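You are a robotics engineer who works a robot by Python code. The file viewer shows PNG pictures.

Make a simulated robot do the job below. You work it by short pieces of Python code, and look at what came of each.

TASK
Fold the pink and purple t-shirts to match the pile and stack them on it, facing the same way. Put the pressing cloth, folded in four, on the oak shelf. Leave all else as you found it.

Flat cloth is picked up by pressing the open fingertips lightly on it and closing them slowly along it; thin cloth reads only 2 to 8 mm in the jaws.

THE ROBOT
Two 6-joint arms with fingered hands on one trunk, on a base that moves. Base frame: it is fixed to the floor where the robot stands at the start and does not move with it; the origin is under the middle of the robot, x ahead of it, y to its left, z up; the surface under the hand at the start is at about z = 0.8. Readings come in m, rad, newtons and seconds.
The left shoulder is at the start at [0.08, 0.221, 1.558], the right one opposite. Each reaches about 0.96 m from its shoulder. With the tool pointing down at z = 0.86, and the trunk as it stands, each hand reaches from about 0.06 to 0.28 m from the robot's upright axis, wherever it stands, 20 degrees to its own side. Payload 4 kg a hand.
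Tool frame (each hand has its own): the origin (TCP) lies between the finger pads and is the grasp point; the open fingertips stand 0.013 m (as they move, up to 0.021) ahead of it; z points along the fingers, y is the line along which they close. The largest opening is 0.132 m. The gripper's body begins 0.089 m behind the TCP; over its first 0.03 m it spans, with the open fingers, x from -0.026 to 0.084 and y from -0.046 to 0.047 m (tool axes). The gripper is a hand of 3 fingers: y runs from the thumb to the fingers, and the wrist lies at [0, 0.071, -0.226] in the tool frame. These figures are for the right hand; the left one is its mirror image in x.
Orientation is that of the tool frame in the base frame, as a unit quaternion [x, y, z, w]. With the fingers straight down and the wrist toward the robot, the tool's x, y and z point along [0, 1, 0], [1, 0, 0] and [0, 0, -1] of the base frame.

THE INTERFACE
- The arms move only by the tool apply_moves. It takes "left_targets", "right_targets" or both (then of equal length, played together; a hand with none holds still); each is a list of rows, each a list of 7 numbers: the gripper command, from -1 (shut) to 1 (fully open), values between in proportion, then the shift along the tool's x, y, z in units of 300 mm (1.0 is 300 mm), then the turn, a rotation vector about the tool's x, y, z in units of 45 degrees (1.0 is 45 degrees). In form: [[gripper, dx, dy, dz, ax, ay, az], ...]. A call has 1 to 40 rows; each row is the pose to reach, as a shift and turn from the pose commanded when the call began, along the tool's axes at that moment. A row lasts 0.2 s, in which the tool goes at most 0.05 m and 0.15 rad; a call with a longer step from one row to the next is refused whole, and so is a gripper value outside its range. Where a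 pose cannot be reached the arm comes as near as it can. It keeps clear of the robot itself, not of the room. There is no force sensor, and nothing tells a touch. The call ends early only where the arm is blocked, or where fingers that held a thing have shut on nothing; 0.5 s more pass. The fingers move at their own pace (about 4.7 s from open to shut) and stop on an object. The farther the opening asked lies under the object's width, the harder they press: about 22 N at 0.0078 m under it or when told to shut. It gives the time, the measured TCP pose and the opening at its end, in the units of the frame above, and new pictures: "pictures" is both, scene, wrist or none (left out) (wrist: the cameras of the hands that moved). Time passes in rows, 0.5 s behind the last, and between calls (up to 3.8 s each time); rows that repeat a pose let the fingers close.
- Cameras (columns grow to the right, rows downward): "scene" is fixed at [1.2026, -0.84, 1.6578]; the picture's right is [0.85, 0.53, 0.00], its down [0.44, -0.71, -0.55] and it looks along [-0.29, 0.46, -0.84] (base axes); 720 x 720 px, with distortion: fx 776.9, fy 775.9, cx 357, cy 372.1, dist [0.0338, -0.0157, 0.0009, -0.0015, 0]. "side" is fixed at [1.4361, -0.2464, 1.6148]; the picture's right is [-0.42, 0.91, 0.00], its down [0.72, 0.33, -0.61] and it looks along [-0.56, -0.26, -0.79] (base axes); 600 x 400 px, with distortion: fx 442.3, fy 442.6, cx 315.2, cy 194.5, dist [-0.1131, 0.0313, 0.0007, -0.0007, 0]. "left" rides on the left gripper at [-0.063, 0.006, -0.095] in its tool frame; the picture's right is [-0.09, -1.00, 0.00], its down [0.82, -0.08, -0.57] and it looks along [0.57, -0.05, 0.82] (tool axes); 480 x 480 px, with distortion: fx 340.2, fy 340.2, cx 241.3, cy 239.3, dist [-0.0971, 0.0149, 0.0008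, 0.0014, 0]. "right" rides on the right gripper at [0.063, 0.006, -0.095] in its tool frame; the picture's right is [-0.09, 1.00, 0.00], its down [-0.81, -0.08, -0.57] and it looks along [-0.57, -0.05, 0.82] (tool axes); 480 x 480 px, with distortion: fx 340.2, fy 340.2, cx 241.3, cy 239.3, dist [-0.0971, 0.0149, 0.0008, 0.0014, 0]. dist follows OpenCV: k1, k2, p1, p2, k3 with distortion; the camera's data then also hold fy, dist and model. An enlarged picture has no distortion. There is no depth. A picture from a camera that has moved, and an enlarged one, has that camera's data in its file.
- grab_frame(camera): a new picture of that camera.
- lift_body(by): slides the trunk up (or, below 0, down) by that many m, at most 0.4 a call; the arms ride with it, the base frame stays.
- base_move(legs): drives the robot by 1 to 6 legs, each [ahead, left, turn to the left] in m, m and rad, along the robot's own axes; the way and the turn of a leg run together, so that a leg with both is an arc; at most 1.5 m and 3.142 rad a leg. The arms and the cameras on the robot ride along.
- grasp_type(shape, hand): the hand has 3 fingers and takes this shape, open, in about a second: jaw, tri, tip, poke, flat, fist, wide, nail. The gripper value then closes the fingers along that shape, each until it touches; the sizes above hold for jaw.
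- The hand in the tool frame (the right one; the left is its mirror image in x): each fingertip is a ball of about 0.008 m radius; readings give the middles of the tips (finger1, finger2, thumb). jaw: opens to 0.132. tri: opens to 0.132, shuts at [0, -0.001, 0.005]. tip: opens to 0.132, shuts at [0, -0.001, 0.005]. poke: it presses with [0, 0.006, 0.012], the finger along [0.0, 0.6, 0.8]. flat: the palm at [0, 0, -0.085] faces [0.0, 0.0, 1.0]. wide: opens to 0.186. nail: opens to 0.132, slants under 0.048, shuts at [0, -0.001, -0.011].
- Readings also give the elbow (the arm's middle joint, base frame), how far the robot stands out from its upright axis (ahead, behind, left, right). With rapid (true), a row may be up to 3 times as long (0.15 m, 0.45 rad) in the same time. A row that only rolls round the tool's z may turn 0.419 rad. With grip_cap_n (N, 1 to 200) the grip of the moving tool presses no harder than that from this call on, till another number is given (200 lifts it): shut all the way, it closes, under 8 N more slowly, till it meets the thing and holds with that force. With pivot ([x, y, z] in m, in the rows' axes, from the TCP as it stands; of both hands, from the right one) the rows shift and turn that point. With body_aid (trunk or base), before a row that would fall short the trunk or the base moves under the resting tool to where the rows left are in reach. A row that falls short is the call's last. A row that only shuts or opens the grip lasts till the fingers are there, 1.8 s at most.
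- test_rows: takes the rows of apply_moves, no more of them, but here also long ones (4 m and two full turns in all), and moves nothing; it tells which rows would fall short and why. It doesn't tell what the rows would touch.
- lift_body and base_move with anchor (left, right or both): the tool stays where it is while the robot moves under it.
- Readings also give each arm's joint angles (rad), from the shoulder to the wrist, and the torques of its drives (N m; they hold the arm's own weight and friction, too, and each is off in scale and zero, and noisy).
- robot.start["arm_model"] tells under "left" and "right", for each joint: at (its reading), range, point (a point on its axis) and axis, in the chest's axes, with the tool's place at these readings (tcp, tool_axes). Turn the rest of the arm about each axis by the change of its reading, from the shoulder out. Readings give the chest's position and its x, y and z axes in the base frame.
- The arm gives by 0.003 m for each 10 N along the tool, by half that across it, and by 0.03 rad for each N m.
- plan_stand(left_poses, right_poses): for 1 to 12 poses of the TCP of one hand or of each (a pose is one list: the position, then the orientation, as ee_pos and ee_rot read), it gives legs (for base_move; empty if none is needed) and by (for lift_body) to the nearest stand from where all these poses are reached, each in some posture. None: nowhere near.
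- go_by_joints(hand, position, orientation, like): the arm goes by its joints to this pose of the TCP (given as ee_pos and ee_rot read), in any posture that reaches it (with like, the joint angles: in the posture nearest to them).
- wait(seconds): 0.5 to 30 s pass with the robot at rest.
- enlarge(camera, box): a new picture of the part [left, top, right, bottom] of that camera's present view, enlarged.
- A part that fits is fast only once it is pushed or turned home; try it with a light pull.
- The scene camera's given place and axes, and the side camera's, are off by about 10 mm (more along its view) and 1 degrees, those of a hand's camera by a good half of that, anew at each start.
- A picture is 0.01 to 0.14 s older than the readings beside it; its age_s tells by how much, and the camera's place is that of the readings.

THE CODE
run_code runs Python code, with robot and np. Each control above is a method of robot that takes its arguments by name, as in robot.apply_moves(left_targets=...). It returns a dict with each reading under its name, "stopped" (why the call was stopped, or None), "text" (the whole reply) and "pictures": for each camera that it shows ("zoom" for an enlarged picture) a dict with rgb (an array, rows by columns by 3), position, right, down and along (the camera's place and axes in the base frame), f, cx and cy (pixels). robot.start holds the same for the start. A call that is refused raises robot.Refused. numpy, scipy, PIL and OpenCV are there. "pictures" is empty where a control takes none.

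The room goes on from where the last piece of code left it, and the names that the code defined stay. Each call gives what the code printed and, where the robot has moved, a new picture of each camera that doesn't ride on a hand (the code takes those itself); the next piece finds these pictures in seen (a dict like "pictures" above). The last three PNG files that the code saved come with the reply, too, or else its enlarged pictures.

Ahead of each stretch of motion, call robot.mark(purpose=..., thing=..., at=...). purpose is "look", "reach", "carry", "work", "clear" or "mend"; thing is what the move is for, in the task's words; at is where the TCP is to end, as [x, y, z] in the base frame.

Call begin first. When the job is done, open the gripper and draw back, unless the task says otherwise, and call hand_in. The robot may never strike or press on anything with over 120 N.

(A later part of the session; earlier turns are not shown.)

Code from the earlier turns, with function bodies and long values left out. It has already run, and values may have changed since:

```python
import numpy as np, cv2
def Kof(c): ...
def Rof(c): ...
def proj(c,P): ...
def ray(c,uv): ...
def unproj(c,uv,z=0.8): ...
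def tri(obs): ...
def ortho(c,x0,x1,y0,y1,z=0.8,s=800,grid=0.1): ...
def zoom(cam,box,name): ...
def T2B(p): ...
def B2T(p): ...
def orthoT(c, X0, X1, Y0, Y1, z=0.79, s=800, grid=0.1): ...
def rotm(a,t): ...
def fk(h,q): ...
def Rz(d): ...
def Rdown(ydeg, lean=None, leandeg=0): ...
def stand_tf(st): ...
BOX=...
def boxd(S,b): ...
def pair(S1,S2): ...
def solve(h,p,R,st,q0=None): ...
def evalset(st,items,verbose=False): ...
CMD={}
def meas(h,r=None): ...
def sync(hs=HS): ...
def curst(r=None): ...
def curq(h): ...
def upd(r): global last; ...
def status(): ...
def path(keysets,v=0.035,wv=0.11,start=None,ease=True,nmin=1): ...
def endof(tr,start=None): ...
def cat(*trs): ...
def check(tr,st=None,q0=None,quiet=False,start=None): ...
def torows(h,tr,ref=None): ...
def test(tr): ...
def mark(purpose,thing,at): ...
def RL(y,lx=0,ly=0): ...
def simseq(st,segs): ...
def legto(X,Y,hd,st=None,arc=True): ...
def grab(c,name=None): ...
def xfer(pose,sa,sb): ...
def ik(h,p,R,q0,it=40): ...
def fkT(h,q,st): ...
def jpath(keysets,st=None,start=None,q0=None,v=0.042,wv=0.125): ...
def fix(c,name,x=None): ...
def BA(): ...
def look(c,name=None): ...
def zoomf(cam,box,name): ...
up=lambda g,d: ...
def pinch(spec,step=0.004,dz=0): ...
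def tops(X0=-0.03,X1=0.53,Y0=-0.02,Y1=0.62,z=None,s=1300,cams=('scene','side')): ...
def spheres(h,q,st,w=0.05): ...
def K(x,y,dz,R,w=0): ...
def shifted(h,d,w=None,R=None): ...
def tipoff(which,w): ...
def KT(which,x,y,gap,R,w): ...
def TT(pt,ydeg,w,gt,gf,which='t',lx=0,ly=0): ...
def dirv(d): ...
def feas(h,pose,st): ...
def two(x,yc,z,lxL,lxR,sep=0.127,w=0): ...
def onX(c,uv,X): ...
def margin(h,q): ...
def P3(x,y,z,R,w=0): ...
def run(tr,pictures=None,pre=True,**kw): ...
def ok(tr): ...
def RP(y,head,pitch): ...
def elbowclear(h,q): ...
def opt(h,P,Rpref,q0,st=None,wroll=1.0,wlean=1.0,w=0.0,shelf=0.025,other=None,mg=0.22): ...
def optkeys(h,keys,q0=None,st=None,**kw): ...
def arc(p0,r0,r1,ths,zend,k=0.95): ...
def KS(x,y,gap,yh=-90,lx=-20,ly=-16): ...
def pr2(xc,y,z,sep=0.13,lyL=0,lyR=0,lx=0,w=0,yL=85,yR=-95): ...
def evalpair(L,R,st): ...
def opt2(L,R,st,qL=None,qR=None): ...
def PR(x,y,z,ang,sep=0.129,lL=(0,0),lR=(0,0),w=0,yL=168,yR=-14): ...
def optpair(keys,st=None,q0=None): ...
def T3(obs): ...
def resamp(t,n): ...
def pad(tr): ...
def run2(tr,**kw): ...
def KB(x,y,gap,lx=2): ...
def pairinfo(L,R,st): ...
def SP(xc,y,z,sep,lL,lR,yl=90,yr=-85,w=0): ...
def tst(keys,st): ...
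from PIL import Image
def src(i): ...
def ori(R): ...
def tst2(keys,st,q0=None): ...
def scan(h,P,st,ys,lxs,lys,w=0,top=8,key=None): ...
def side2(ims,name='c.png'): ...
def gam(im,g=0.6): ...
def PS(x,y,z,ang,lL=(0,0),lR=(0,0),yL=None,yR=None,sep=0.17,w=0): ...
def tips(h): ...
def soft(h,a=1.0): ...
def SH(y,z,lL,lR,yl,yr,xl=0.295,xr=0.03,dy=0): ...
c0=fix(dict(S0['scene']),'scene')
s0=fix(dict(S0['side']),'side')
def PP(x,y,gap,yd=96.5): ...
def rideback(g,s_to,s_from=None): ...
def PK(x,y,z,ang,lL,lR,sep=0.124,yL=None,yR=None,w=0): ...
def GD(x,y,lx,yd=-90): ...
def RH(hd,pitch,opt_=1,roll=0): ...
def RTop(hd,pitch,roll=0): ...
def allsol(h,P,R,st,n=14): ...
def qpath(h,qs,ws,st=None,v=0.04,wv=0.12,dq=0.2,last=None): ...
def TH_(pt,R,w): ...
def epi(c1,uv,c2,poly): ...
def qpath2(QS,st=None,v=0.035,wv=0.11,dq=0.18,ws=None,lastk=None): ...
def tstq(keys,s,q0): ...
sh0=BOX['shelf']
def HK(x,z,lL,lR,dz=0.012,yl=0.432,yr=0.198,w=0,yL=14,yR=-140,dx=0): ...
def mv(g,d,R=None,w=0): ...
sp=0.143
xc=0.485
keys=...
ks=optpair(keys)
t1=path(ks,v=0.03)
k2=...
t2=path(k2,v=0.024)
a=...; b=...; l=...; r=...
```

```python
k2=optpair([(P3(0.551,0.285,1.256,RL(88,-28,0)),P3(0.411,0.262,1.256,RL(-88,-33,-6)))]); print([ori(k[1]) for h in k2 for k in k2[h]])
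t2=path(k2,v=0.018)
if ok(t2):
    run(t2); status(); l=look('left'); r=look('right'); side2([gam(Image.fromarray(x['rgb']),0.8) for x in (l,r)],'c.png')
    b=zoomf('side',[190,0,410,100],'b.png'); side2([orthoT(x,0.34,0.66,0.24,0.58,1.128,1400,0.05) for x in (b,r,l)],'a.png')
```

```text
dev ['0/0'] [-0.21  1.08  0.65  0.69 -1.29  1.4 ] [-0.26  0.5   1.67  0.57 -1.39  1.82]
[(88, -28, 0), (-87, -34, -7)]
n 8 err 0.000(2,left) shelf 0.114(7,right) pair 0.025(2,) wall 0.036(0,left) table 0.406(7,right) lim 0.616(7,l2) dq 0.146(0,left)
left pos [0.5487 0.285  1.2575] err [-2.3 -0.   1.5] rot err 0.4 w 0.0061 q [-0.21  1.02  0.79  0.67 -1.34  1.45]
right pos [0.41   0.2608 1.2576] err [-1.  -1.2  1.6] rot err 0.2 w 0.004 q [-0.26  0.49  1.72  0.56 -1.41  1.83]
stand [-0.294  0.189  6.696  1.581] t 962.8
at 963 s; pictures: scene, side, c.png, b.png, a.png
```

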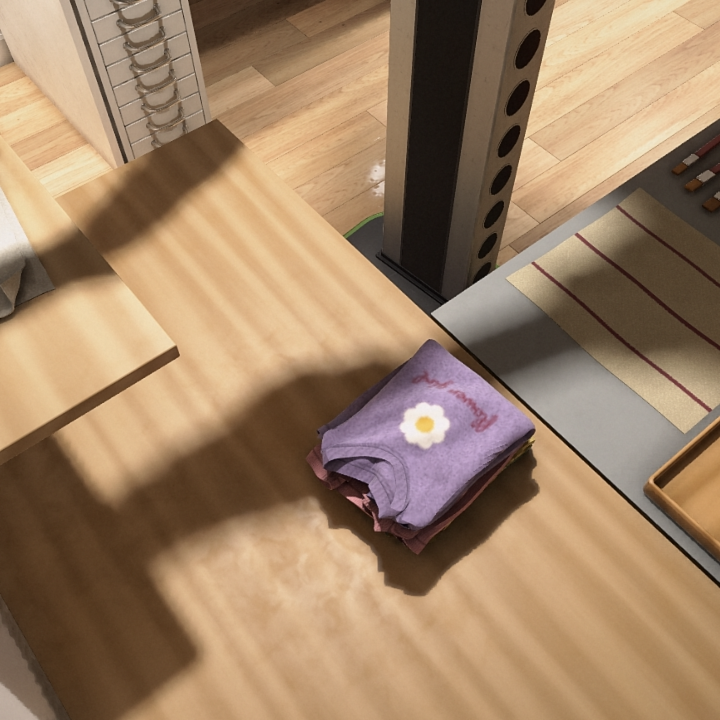

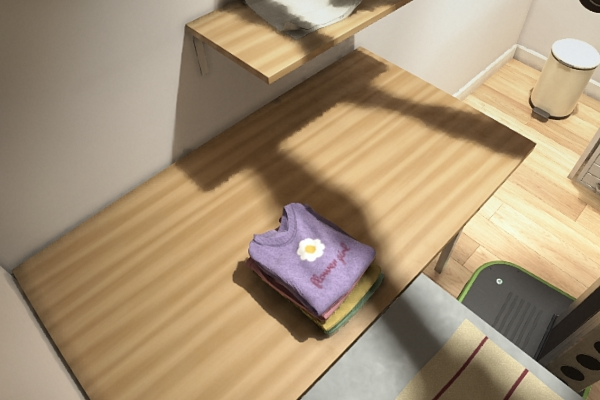

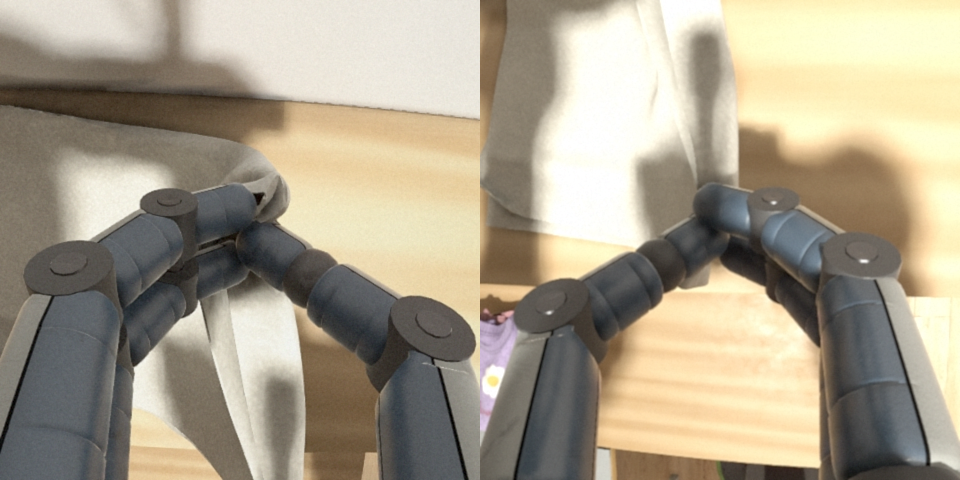

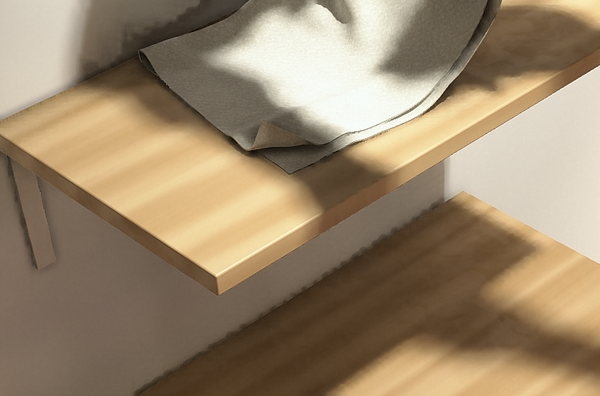

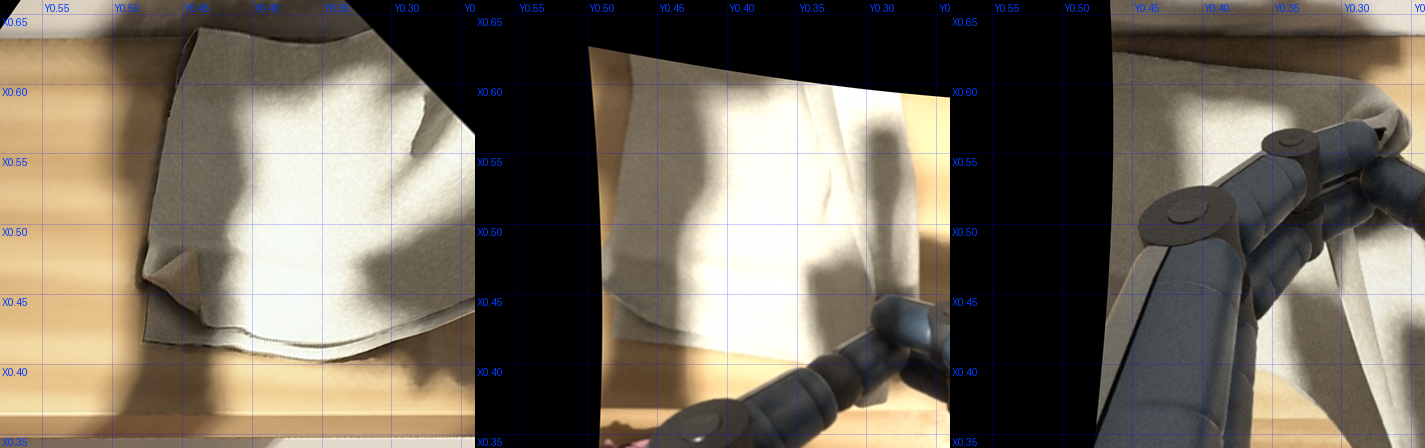

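```python
keys=[(P3(0.562,0.315,1.24,RL(86,-30,0)),P3(0.422,0.325,1.257,RL(-90,-34,-8))),(P3(0.573,0.36,1.195,RL(85,-31,-2)),P3(0.432,0.385,1.207,RL(-92,-31,-10))),(P3(0.580,0.40,1.161,RL(85,-33,-4)),P3(0.440,0.435,1.163,RL(-92,-31,-12)))]
k2=optpair(keys) if False else None
BOX['shelf']=([0.362,-0.05,1.09],[0.64,0.598,1.10]); k2=optpair(keys); BOX['shelf']=sh0
print([ori(k[1]) for h in k2 for k in k2[h]])
t2=path(k2,v=0.018); q,res=check(t2); print(robot.test_rows(**{h+'_targets':torows(h,t) for h,t in t2.items()})['text'][:160])
```

```text
dev ['0/8', '2/18', '6/28'] [-0.08  1.11  0.25  0.79 -0.94  0.9 ] [-0.56  0.52  1.1   0.56 -0.33  1.54]
[(87, -30, 0), (87, -33, -3), (91, -39, -8), (-87, -41, -15), (-88, -48, -23), (-88, -60, -17)]
n 14 err 0.000(13,left) shelf 0.015(13,right) pair 0.021(10,) wall 0.031(8,left) table 0.341(13,right) lim 0.203(13,l2) dq 0.151(0,left)
every row is in reach
left fingertips at the last pose, as now bent (base frame): [[0.631, -0.746, 1.169], [0.638, -0.729, 1.154], [0.624, -0.732, 1.162]]
right
at 967 s; pictures: scene, side
```

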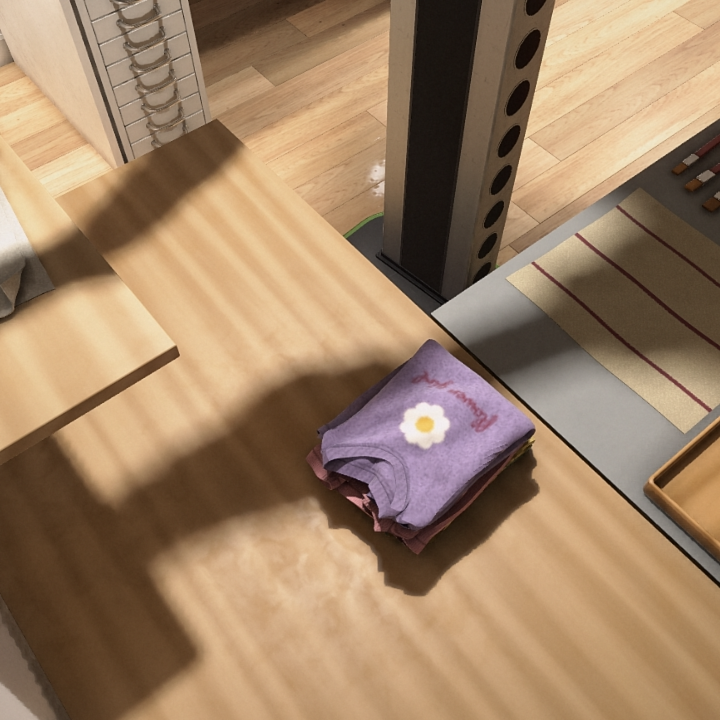

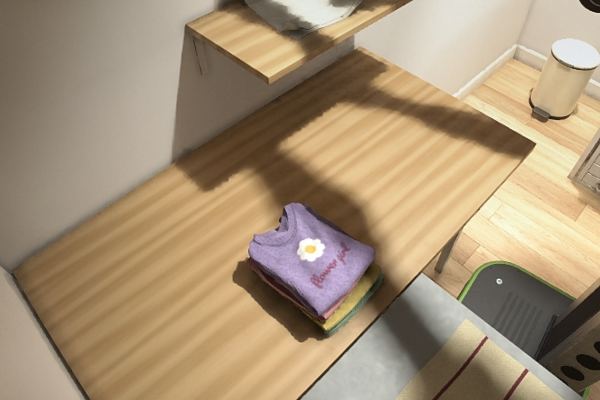

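```python
BOX['shelf']=([0.362,-0.05,1.09],[0.64,0.598,1.10]); st=curst()
for cz in (1.581,1.52):
    print(cz)
    tstq([(P3(xl,y,1.147,RL(88,-22,4)),P3(xl-0.141,y+dy,1.147,RL(-92,-22,-8))) for xl,y,dy in [(0.583,0.421,0.04),(0.555,0.36,0.03),(0.545,0.31,0.025),(0.545,0.26,0.025)]],(*st[:3],cz),(curq('left'),curq('right')))
BOX['shelf']=sh0
```

```text
1.581
   [0.58 0.42 1.15] (105, -39, -3) (-106, -45, -33)  [-0.   1.1  0.3  1.1 -0.8  1. ] [-0.5  0.6  1.   1.4 -0.3  1.4] p22 w30
   [0.56 0.36 1.15] (92, -31, 0) (-96, -40, -19)  [-0.1  1.1  0.3  0.9 -1.   1. ] [-0.4  0.5  1.3  0.7 -0.6  1.8] p24 w44
   [0.55 0.31 1.15] (90, -29, 2) (-93, -38, -14)  [-0.2  1.1  0.3  0.9 -1.   1.1] [-0.4  0.4  1.4  0.6 -0.9  1.8] p24 w48
   [0.55 0.26 1.15] (91, -30, 3) (-93, -39, -15)  [-0.2  1.1  0.3  0.9 -0.9  1.1] [-0.3  0.3  1.5  0.7 -0.9  1.7] p24 w51
1.52
   [0.58 0.42 1.15] (94, -35, -2) (-91, -46, -31)  [-0.   1.2  0.3  0.9 -1.1  1. ] [-0.5  0.6  1.1  0.9 -0.5  1.6] p24 w24
   [0.56 0.36 1.15] (89, -26, 3) (-93, -36, -12)  [-0.1  1.2  0.3  0.8 -1.2  1.1] [-0.5  0.5  1.4  0.5 -1.   2. ] p24 w33
   [0.55 0.31 1.15] (88, -24, 4) (-91, -33, -9)  [-0.2  1.2  0.3  0.8 -1.2  1.2] [-0.4  0.5  1.5  0.5 -1.1  1.9] p24 w37
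   [0.55 0.26 1.15] (89, -25, 4) (-91, -34, -9)  [-0.2  1.2  0.3  0.8 -1.1  1.3] [-0.3  0.4  1.6  0.6 -1.2  1.9] p24 w40
at 967 s; pictures: none, as the robot has not moved
```

```python
k2=optpair([(P3(0.543,0.19,1.25,RL(86,-28,2)),P3(0.405,0.148,1.252,RL(-90,-32,-4)))]); print([ori(k[1]) for h in k2 for k in k2[h]])
t2=path(k2,v=0.02)
if ok(t2):
    run(t2); status(); l=look('left'); r=look('right'); side2([gam(Image.fromarray(x['rgb']),0.8) for x in (l,r)],'c.png')
    b=zoomf('side',[230,0,420,80],'b.png'); side2([orthoT(x,0.34,0.66,0.14,0.48,1.128,1400,0.05) for x in (b,r,l)],'a.png')
```

```text
dev ['0/0'] [-0.33  1.14  0.5   0.69 -1.16  1.41] [-0.05  0.43  1.8   0.66 -1.55  1.76]
[(86, -28, 2), (-89, -32, -4)]
n 8 err 0.000(7,left) shelf 0.108(7,left) pair 0.025(0,) wall 0.042(0,left) table 0.391(7,right) lim 0.462(7,r4) dq 0.147(0,left)
left pos [0.5411 0.1902 1.252 ] err [-1.9  0.2  2. ] rot err 0.4 w 0.0059 q [-0.34  1.06  0.7   0.66 -1.23  1.48]
right pos [0.404  0.1469 1.2536] err [-1.  -1.1  1.6] rot err 0.1 w 0.0038 q [-0.05  0.42  1.84  0.66 -1.56  1.78]
stand [-0.294  0.189  6.638  1.581] t 974.2
at 974 s; pictures: scene, side, c.png, b.png, a.png
```

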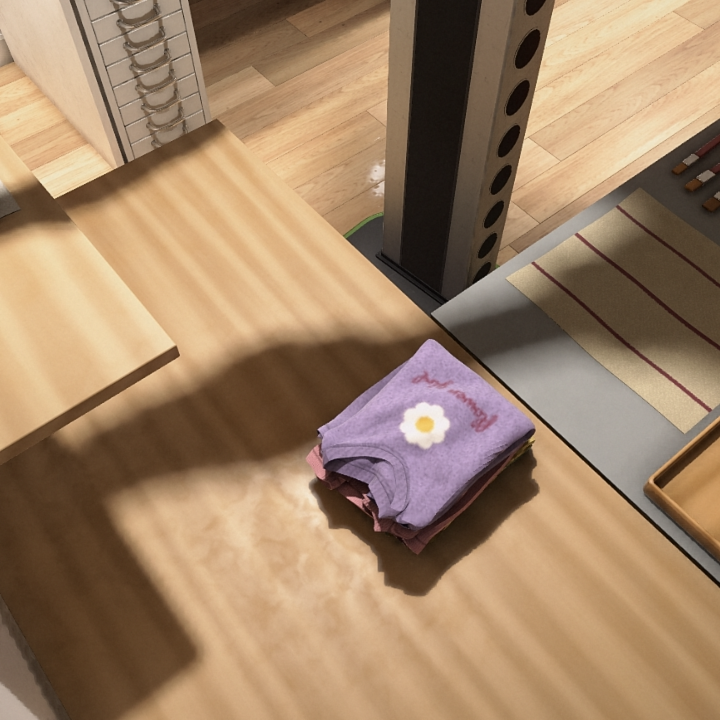

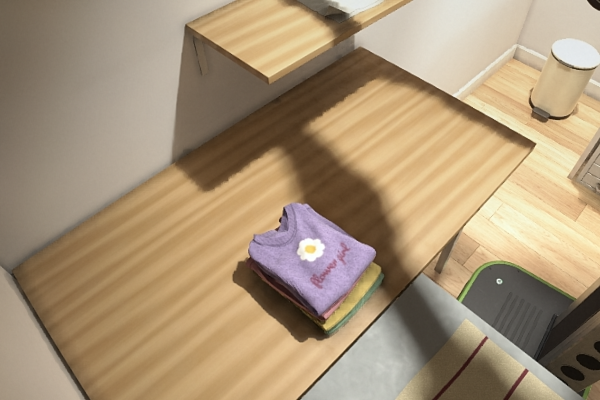

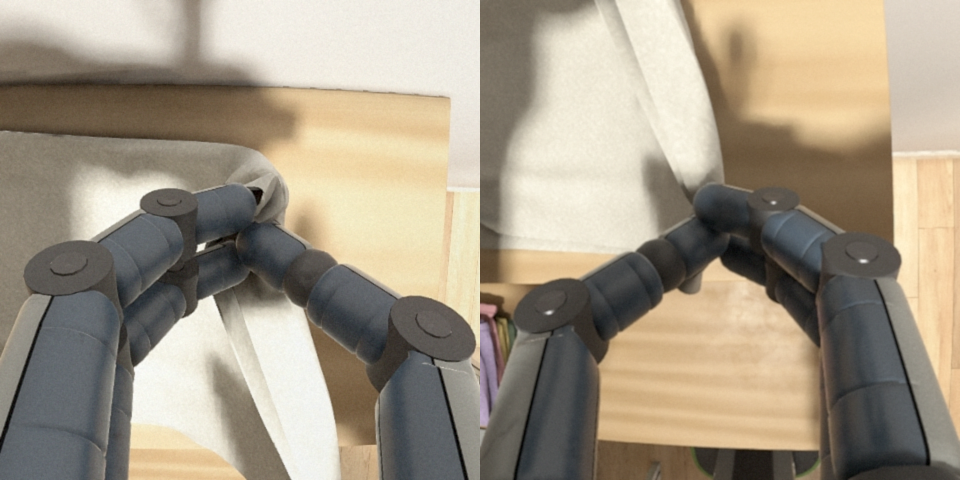

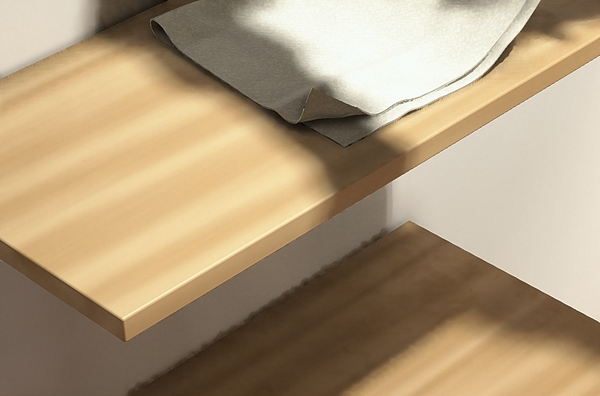

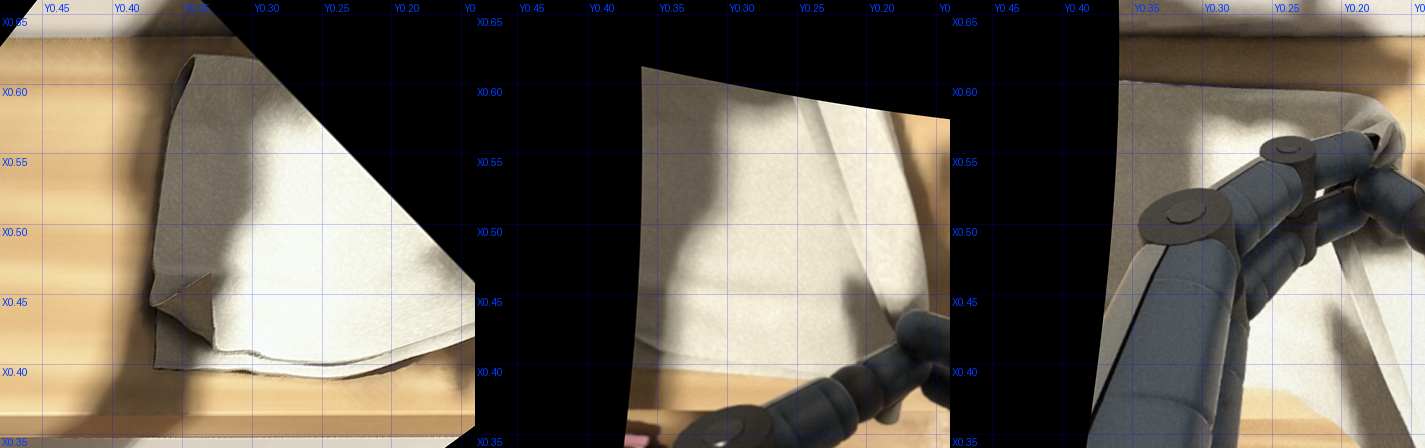

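```python
keys=[(P3(0.552,0.215,1.238,RL(87,-29,2)),P3(0.411,0.205,1.255,RL(-90,-33,-6))),(P3(0.561,0.26,1.197,RL(88,-30,1)),P3(0.418,0.268,1.203,RL(-92,-36,-10))),(P3(0.567,0.30,1.165,RL(90,-34,0)),P3(0.423,0.318,1.163,RL(-93,-41,-15))),(P3(0.569,0.322,1.154,RL(91,-36,-1)),P3(0.424,0.349,1.154,RL(-94,-43,-18)))]
BOX['shelf']=([0.362,-0.05,1.09],[0.64,0.598,1.10]); k2=optpair(keys); BOX['shelf']=sh0
print([ori(k[1]) for h in k2 for k in k2[h]])
t2=path(k2,v=0.018)
if ok(t2):
    run(t2); status(); print(tips('left'),tips('right')); l=look('left'); r=look('right'); side2([gam(Image.fromarray(x['rgb']),0.8) for x in (l,r)],'c.png')
    b=zoomf('side',[250,0,420,70],'b.png'); side2([orthoT(x,0.34,0.66,0.14,0.48,1.132,1400,0.05) for x in (b,r,l)],'a.png')
```

```text
dev ['0/1', '0/2', '0/2', '0/3'] [-0.16  1.1   0.26  0.87 -0.92  1.  ] [-0.36  0.38  1.38  0.91 -0.71  1.44]
[(87, -29, 2), (88, -31, 1), (90, -35, 0), (91, -36, -1), (-88, -34, -8), (-88, -39, -14), (-87, -44, -20), (-86, -48, -25)]
n 16 err 0.000(13,left) shelf 0.007(15,right) pair 0.022(5,) wall 0.038(8,left) table 0.333(15,right) lim 0.221(13,l2) dq 0.191(0,left)
left pos [0.5673 0.3227 1.1557] err [-1.7  0.7  1.7] rot err 0.4 w 0.0061 q [-0.16  0.95  0.57  0.79 -1.02  1.15]
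right pos [0.4228 0.3482 1.1561] err [-1.2 -0.8  2.1] rot err 0.5 w 0.0038 q [-0.36  0.35  1.43  0.87 -0.72  1.47]
stand [-0.294  0.189  6.638  1.581] t 977.7
[[0.579  0.3302 1.1604]
 [0.559  0.328  1.1459]
 [0.5673 0.3179 1.1562]] [[0.4331 0.3449 1.1619]
 [0.4189 0.3437 1.1417]
 [0.4223 0.3508 1.1575]]
at 978 s; pictures: scene, side, c.png, b.png, a.png
```

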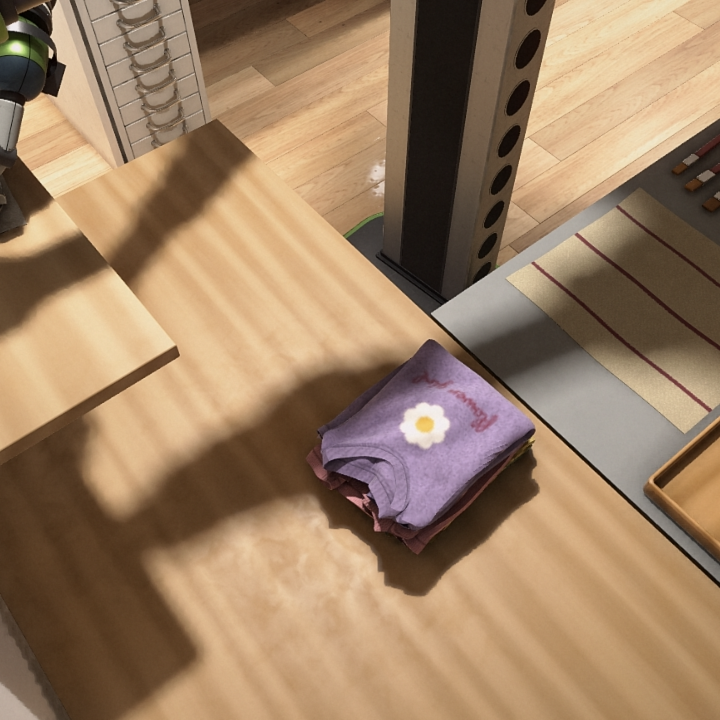

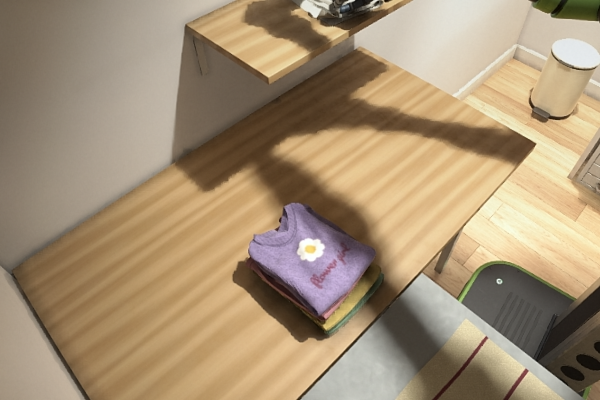

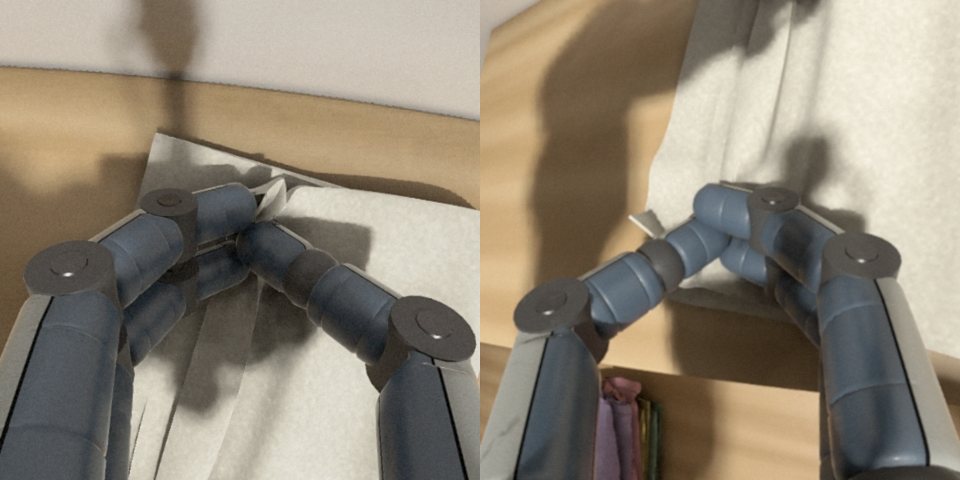

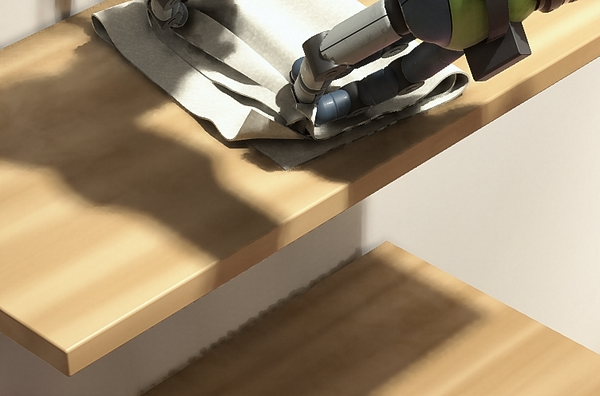

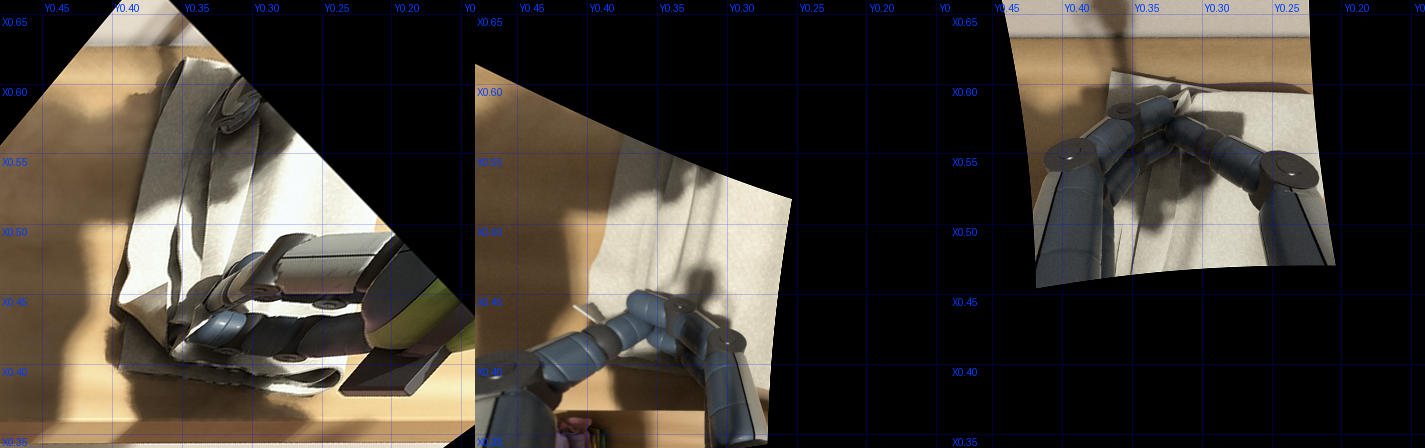

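```python
keys=[(P3(0.573,0.328,1.166,RL(91,-36,-1)),P3(0.425,0.357,1.180,RL(-92,-44,-22))),(P3(0.577,0.338,1.160,RL(92,-38,-2)),P3(0.428,0.381,1.172,RL(-94,-46,-26)))]
BOX['shelf']=([0.362,-0.05,1.09],[0.64,0.598,1.10]); k2=optpair(keys); BOX['shelf']=sh0
print([ori(k[1]) for h in k2 for k in k2[h]])
t2=path(k2,v=0.01)
if ok(t2):
    run(t2); status(); l=look('left'); r=look('right'); side2([gam(Image.fromarray(x['rgb']),0.8) for x in (l,r)],'c.png')
    b=zoomf('side',[250,0,420,70],'b.png'); side2([orthoT(x,0.34,0.66,0.14,0.48,1.132,1400,0.05) for x in (b,r,l)],'a.png')
```

```text
dev ['0/3', '0/5'] [-0.14  1.08  0.3   0.87 -0.91  0.99] [-0.38  0.39  1.31  1.21 -0.61  1.17]
[(91, -36, -1), (92, -38, -2), (-83, -49, -30), (-81, -55, -38)]
n 8 err 0.000(4,left) shelf 0.010(0,right) pair 0.025(2,) wall 0.034(7,left) table 0.336(0,right) lim 0.255(0,l2) dq 0.284(0,left)
left pos [0.5747 0.3404 1.1615] err [-2.3  2.4  1.5] rot err 0.3 w 0.0061 q [-0.14  0.95  0.58  0.79 -1.01  1.13]
right pos [0.4283 0.3797 1.1729] err [ 0.3 -1.3  0.9] rot err 0.4 w 0.0015 q [-0.38  0.37  1.36  1.17 -0.61  1.21]
stand [-0.294  0.189  6.638  1.581] t 984.7
at 985 s; pictures: scene, side, c.png, b.png, a.png
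```

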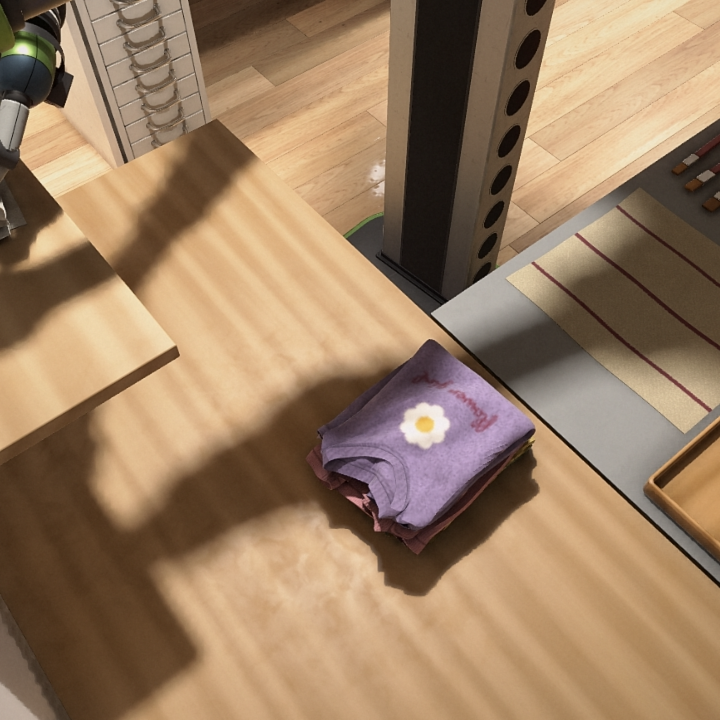

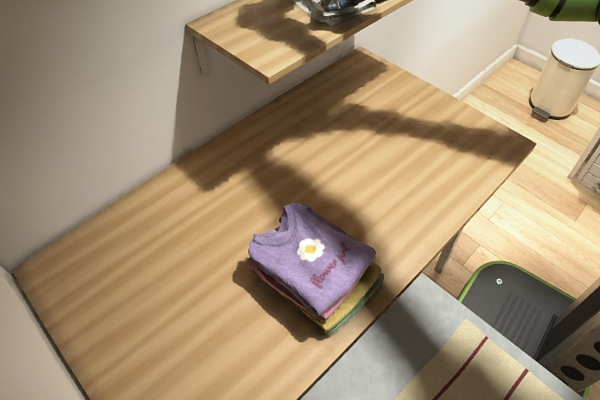

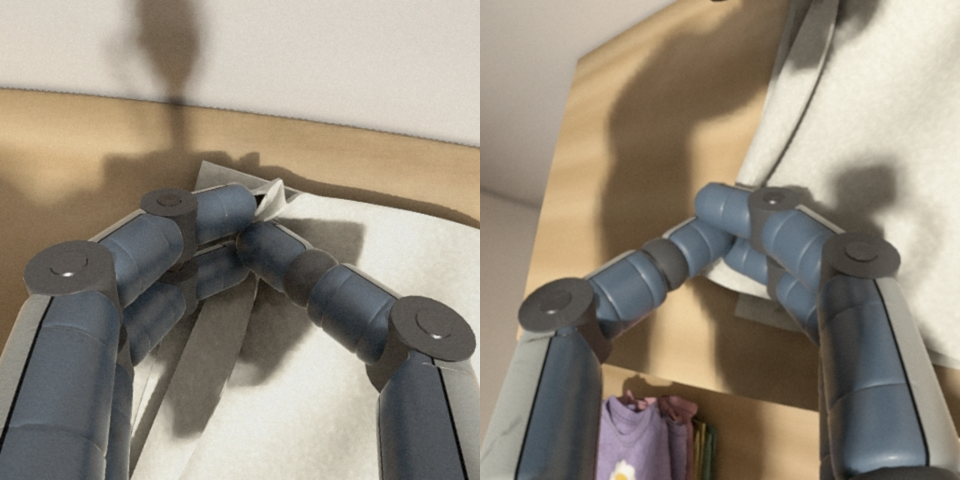

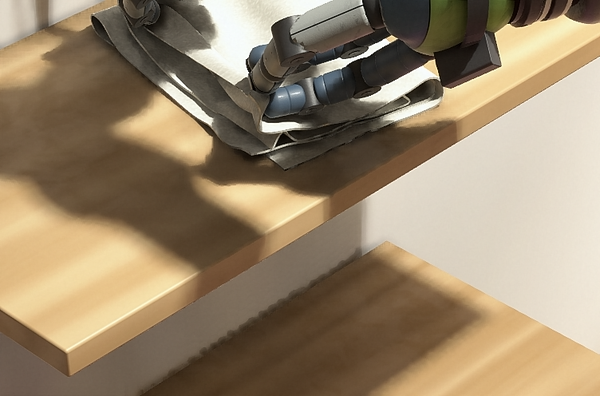

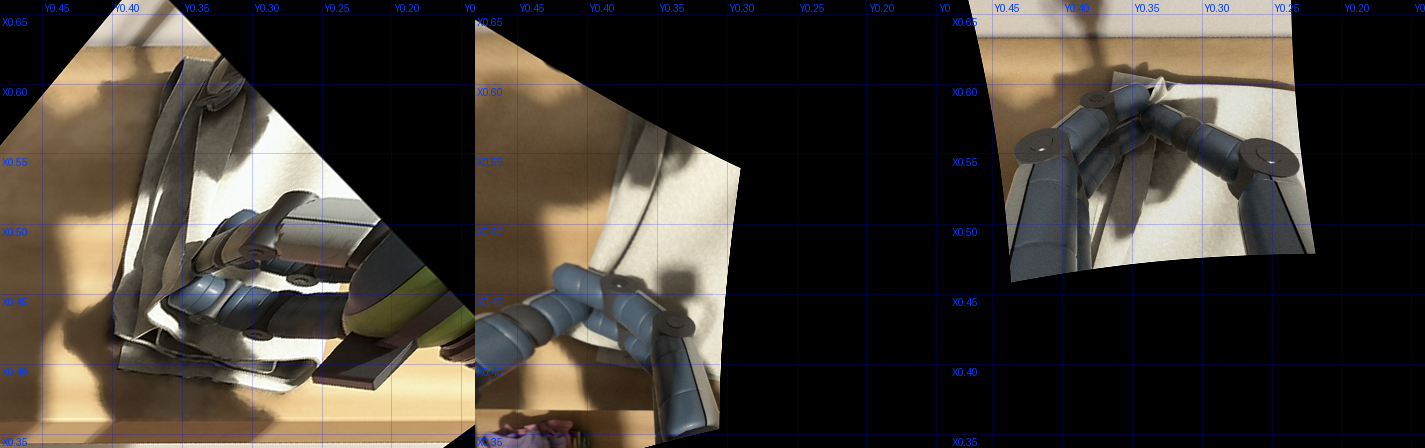

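```python
L0,R0=CMD['left'],CMD['right']
t1=path({'left':[mv(L0,(-0.001,0.012,-0.002),w=0.028)],'right':[mv(R0,(-0.002,0.008,-0.004),w=0.02)]},nmin=7,ease=False); q,_=check(t1,quiet=True)
BOX['shelf']=([0.362,-0.05,1.09],[0.64,0.598,1.10])
k2=optpair([(P3(0.574,0.366,1.165,RL(92,-39,-2),0.028),P3(0.422,0.402,1.174,RL(-94,-47,-28),0.02)),(P3(0.555,0.375,1.20,RL(92,-36,2),0.034),P3(0.40,0.40,1.21,RL(-92,-45,-26),0.03)),(P3(0.50,0.36,1.265,RL(90,-30,6),0.04),P3(0.345,0.33,1.265,RL(-90,-36,-18),0.04))],q0=q); BOX['shelf']=sh0
t2=path(k2,start=endof(t1),v=0.02)
if ok(cat(t1,t2)):
    mark('clear','pressing cloth',tuple(k2['right'][-1][0])); run(cat(t1,t2)); status(); l=look('left'); r=look('right'); side2([gam(Image.fromarray(x['rgb']),0.9) for x in (l,r)],'c.png')
    b=zoomf('side',[260,0,410,60],'b.png'); side2([orthoT(x,0.34,0.66,0.16,0.48,1.132,1500,0.05) for x in (b,r,l)],'a.png')
```

```text
dev ['0/1', '0/0', '0/0'] [-0.06  0.83  1.14  0.83 -1.5   1.46] [-0.37  0.36  1.84  0.64 -1.21  1.91]
n 18 err 0.000(0,left) shelf 0.011(6,right) pair 0.025(8,) wall 0.035(0,left) table 0.337(6,right) lim 0.279(1,l2) dq 0.271(0,left)
left pos [0.4971 0.3612 1.267 ] err [-2.9  1.2  2. ] rot err 0.6 w 0.038 q [-0.06  0.79  1.22  0.82 -1.52  1.49]
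right pos [0.3431 0.3295 1.2665] err [-1.9 -0.5  1.5] rot err 0.3 w 0.0386 q [-0.38  0.34  1.88  0.62 -1.23  1.92]
stand [-0.294  0.189  6.638  1.581] t 993.9
at 994 s; pictures: scene, side, c.png, b.png, a.png
```

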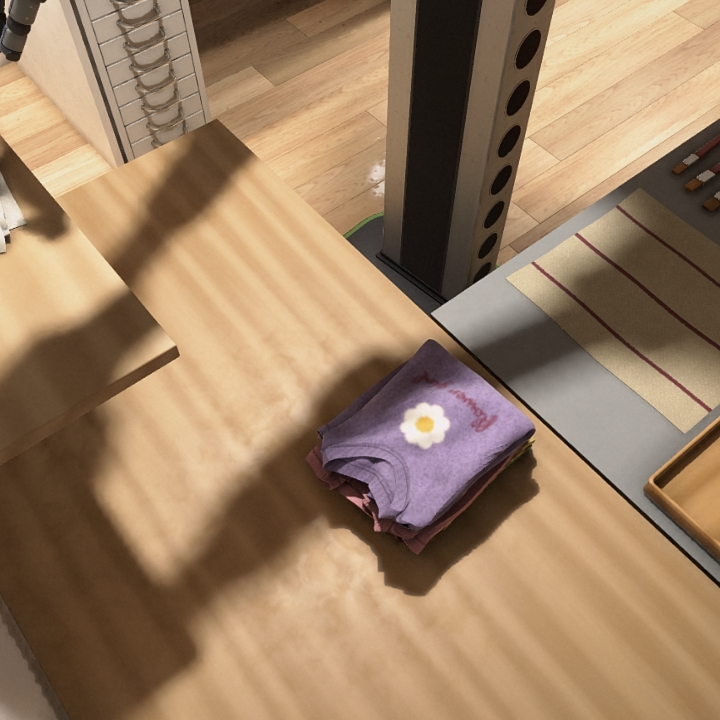

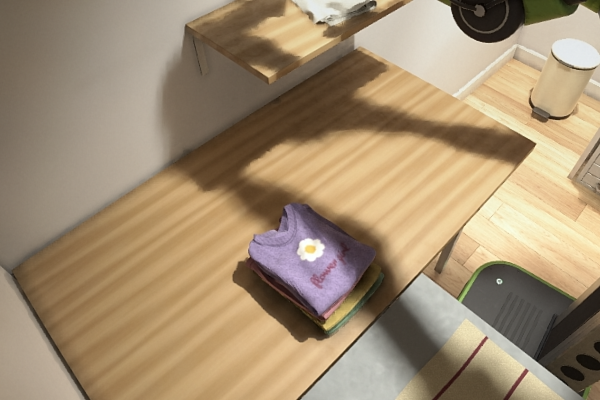

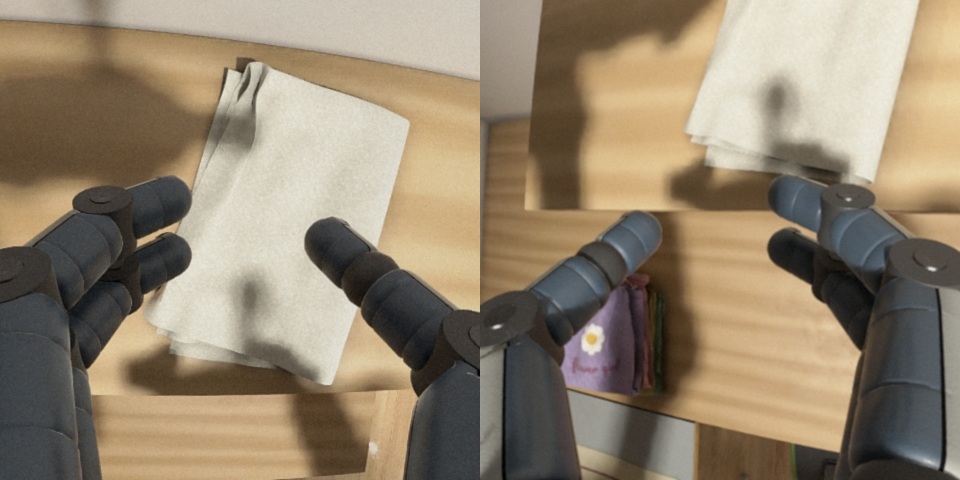

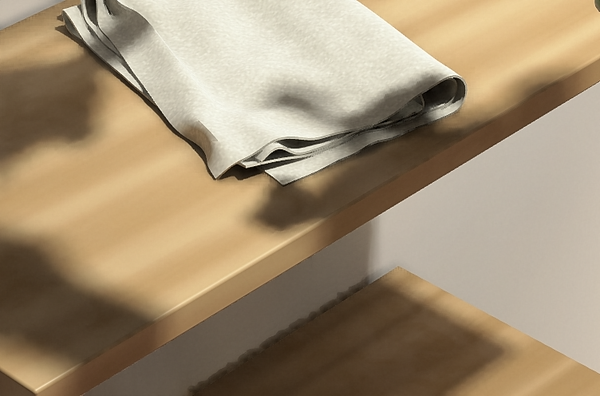

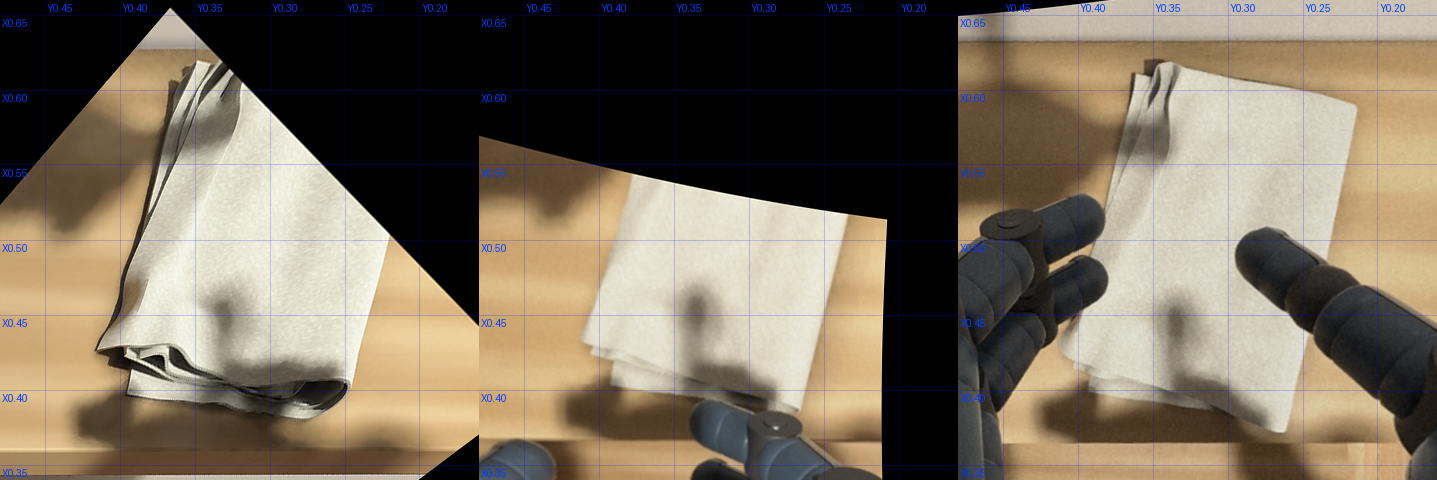

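```python
zl=zoomf('left',[120,40,440,400],'a.png'); zl2=zoomf('left',[180,40,320,180],'b.png')
for nm,ul,ur in [('near top corner',(144,312),(205,131)),('near bottom corner',(169,353),(224,166)),('near fold corner',(331,384),(390,182))]:
    print(nm,T3([(l,ul),(r,ur)]))
print('far corners',B2T(unproj(l,np.array([[227,68],[255,61],[409,122]]),1.138)).round(3))
print('ridge',T3([(l,(262,95)),(b,(112,5))]))
side2([Image.fromarray(zl['rgb']),Image.fromarray(zl2['rgb'])],'a.png')
za,zb=tops(-0.02,0.32,0.54,0.86,0.885,1700)
```

```text
near top corner ([0.4319, 0.4111, 1.1345], [0.0014, 0.0014])
near bottom corner ([0.4014, 0.3922, 1.1358], [0.0012, 0.0012])
near fold corner ([0.3829, 0.2701, 1.1507], [0.001, 0.001])
far corners [[0.609 0.363 1.138]
 [0.616 0.343 1.138]
 [0.587 0.218 1.138]]
ridge ([0.5912, 0.3363, 1.1397], [0.0008, 0.0008])
at 994 s; pictures: a.png, b.png
```

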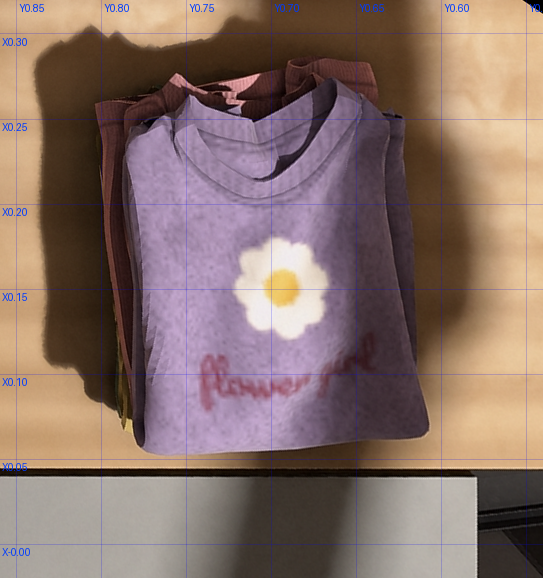

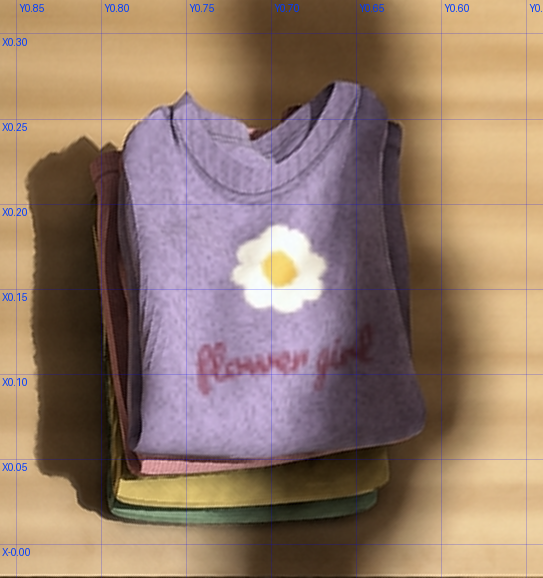

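```python
side2([Image.fromarray(zl['rgb']),Image.fromarray(zl2['rgb'])],'a.png'); b2=zoomf('side',[285,0,385,40],'b.png')
```

```text
at 994 s; pictures: a.png, b.png
```

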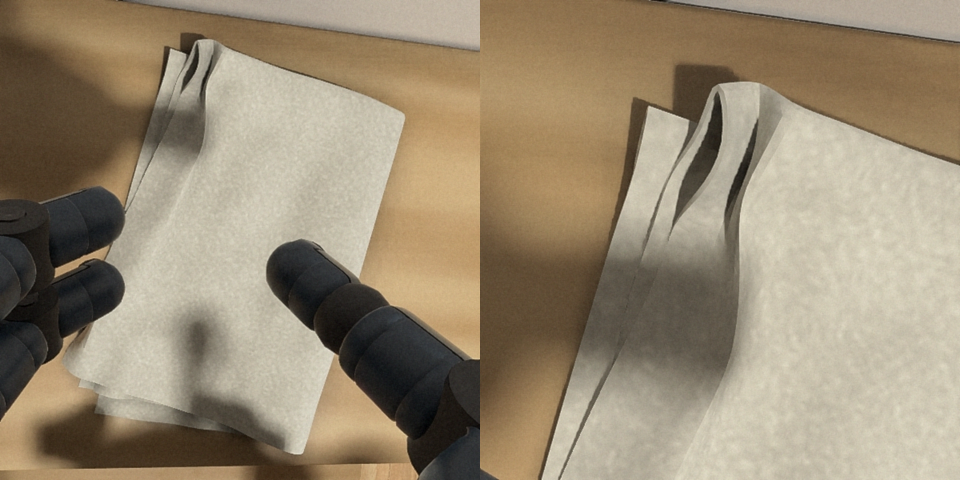

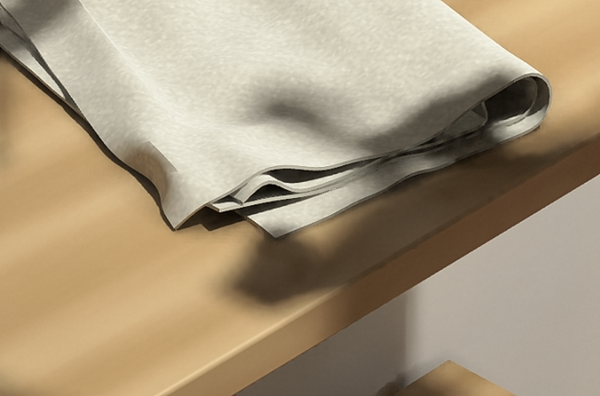

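```python
k2=optpair([(P3(0.38,0.40,1.29,RL(90,-32,8),0.085),P3(0.26,0.19,1.28,RL(-90,-36,-12),0.085)),(P3(0.24,0.44,1.27,RL(90,-36,8),0.132),P3(0.19,0.04,1.26,RL(-90,-40,-6),0.132))])
t2=path(k2,v=0.03,nmin=17)
if ok(t2):
    mark('clear','pressing cloth',tuple(k2['right'][-1][0])); run(t2); status()
    a=look('scene'); b=look('side'); side2([Image.fromarray(c0['rgb']),Image.fromarray(a['rgb'])],'a.png'); side2([Image.fromarray(s0['rgb']),Image.fromarray(b['rgb'])],'b.png'); l=look('left'); r=look('right'); side2([Image.fromarray(x['rgb']) for x in (l,r)],'c.png')
```

```text
dev ['0/0', '3/21'] [ 0.22  0.16  2.21  1.04 -1.79  1.58] [ 0.49 -0.11  2.35  1.39 -1.79  1.53]
n 17 err 0.000(16,left) shelf 0.117(0,right) pair 0.065(0,) wall 0.101(0,left) table 0.362(7,right) lim 0.169(12,r2) dq 0.099(12,right)
left pos [0.2372 0.4395 1.27  ] err [-2.8 -0.5  0. ] rot err 0.3 w 0.1308 q [ 0.22  0.14  2.24  1.04 -1.79  1.58]
right pos [0.1891 0.0387 1.2612] err [-0.9 -1.3  1.2] rot err 0.4 w 0.1321 q [ 0.5  -0.12  2.37  1.41 -1.8   1.53]
stand [-0.294  0.189  6.638  1.581] t 998.4
at 998 s; pictures: scene, side, a.png, b.png, c.png
```

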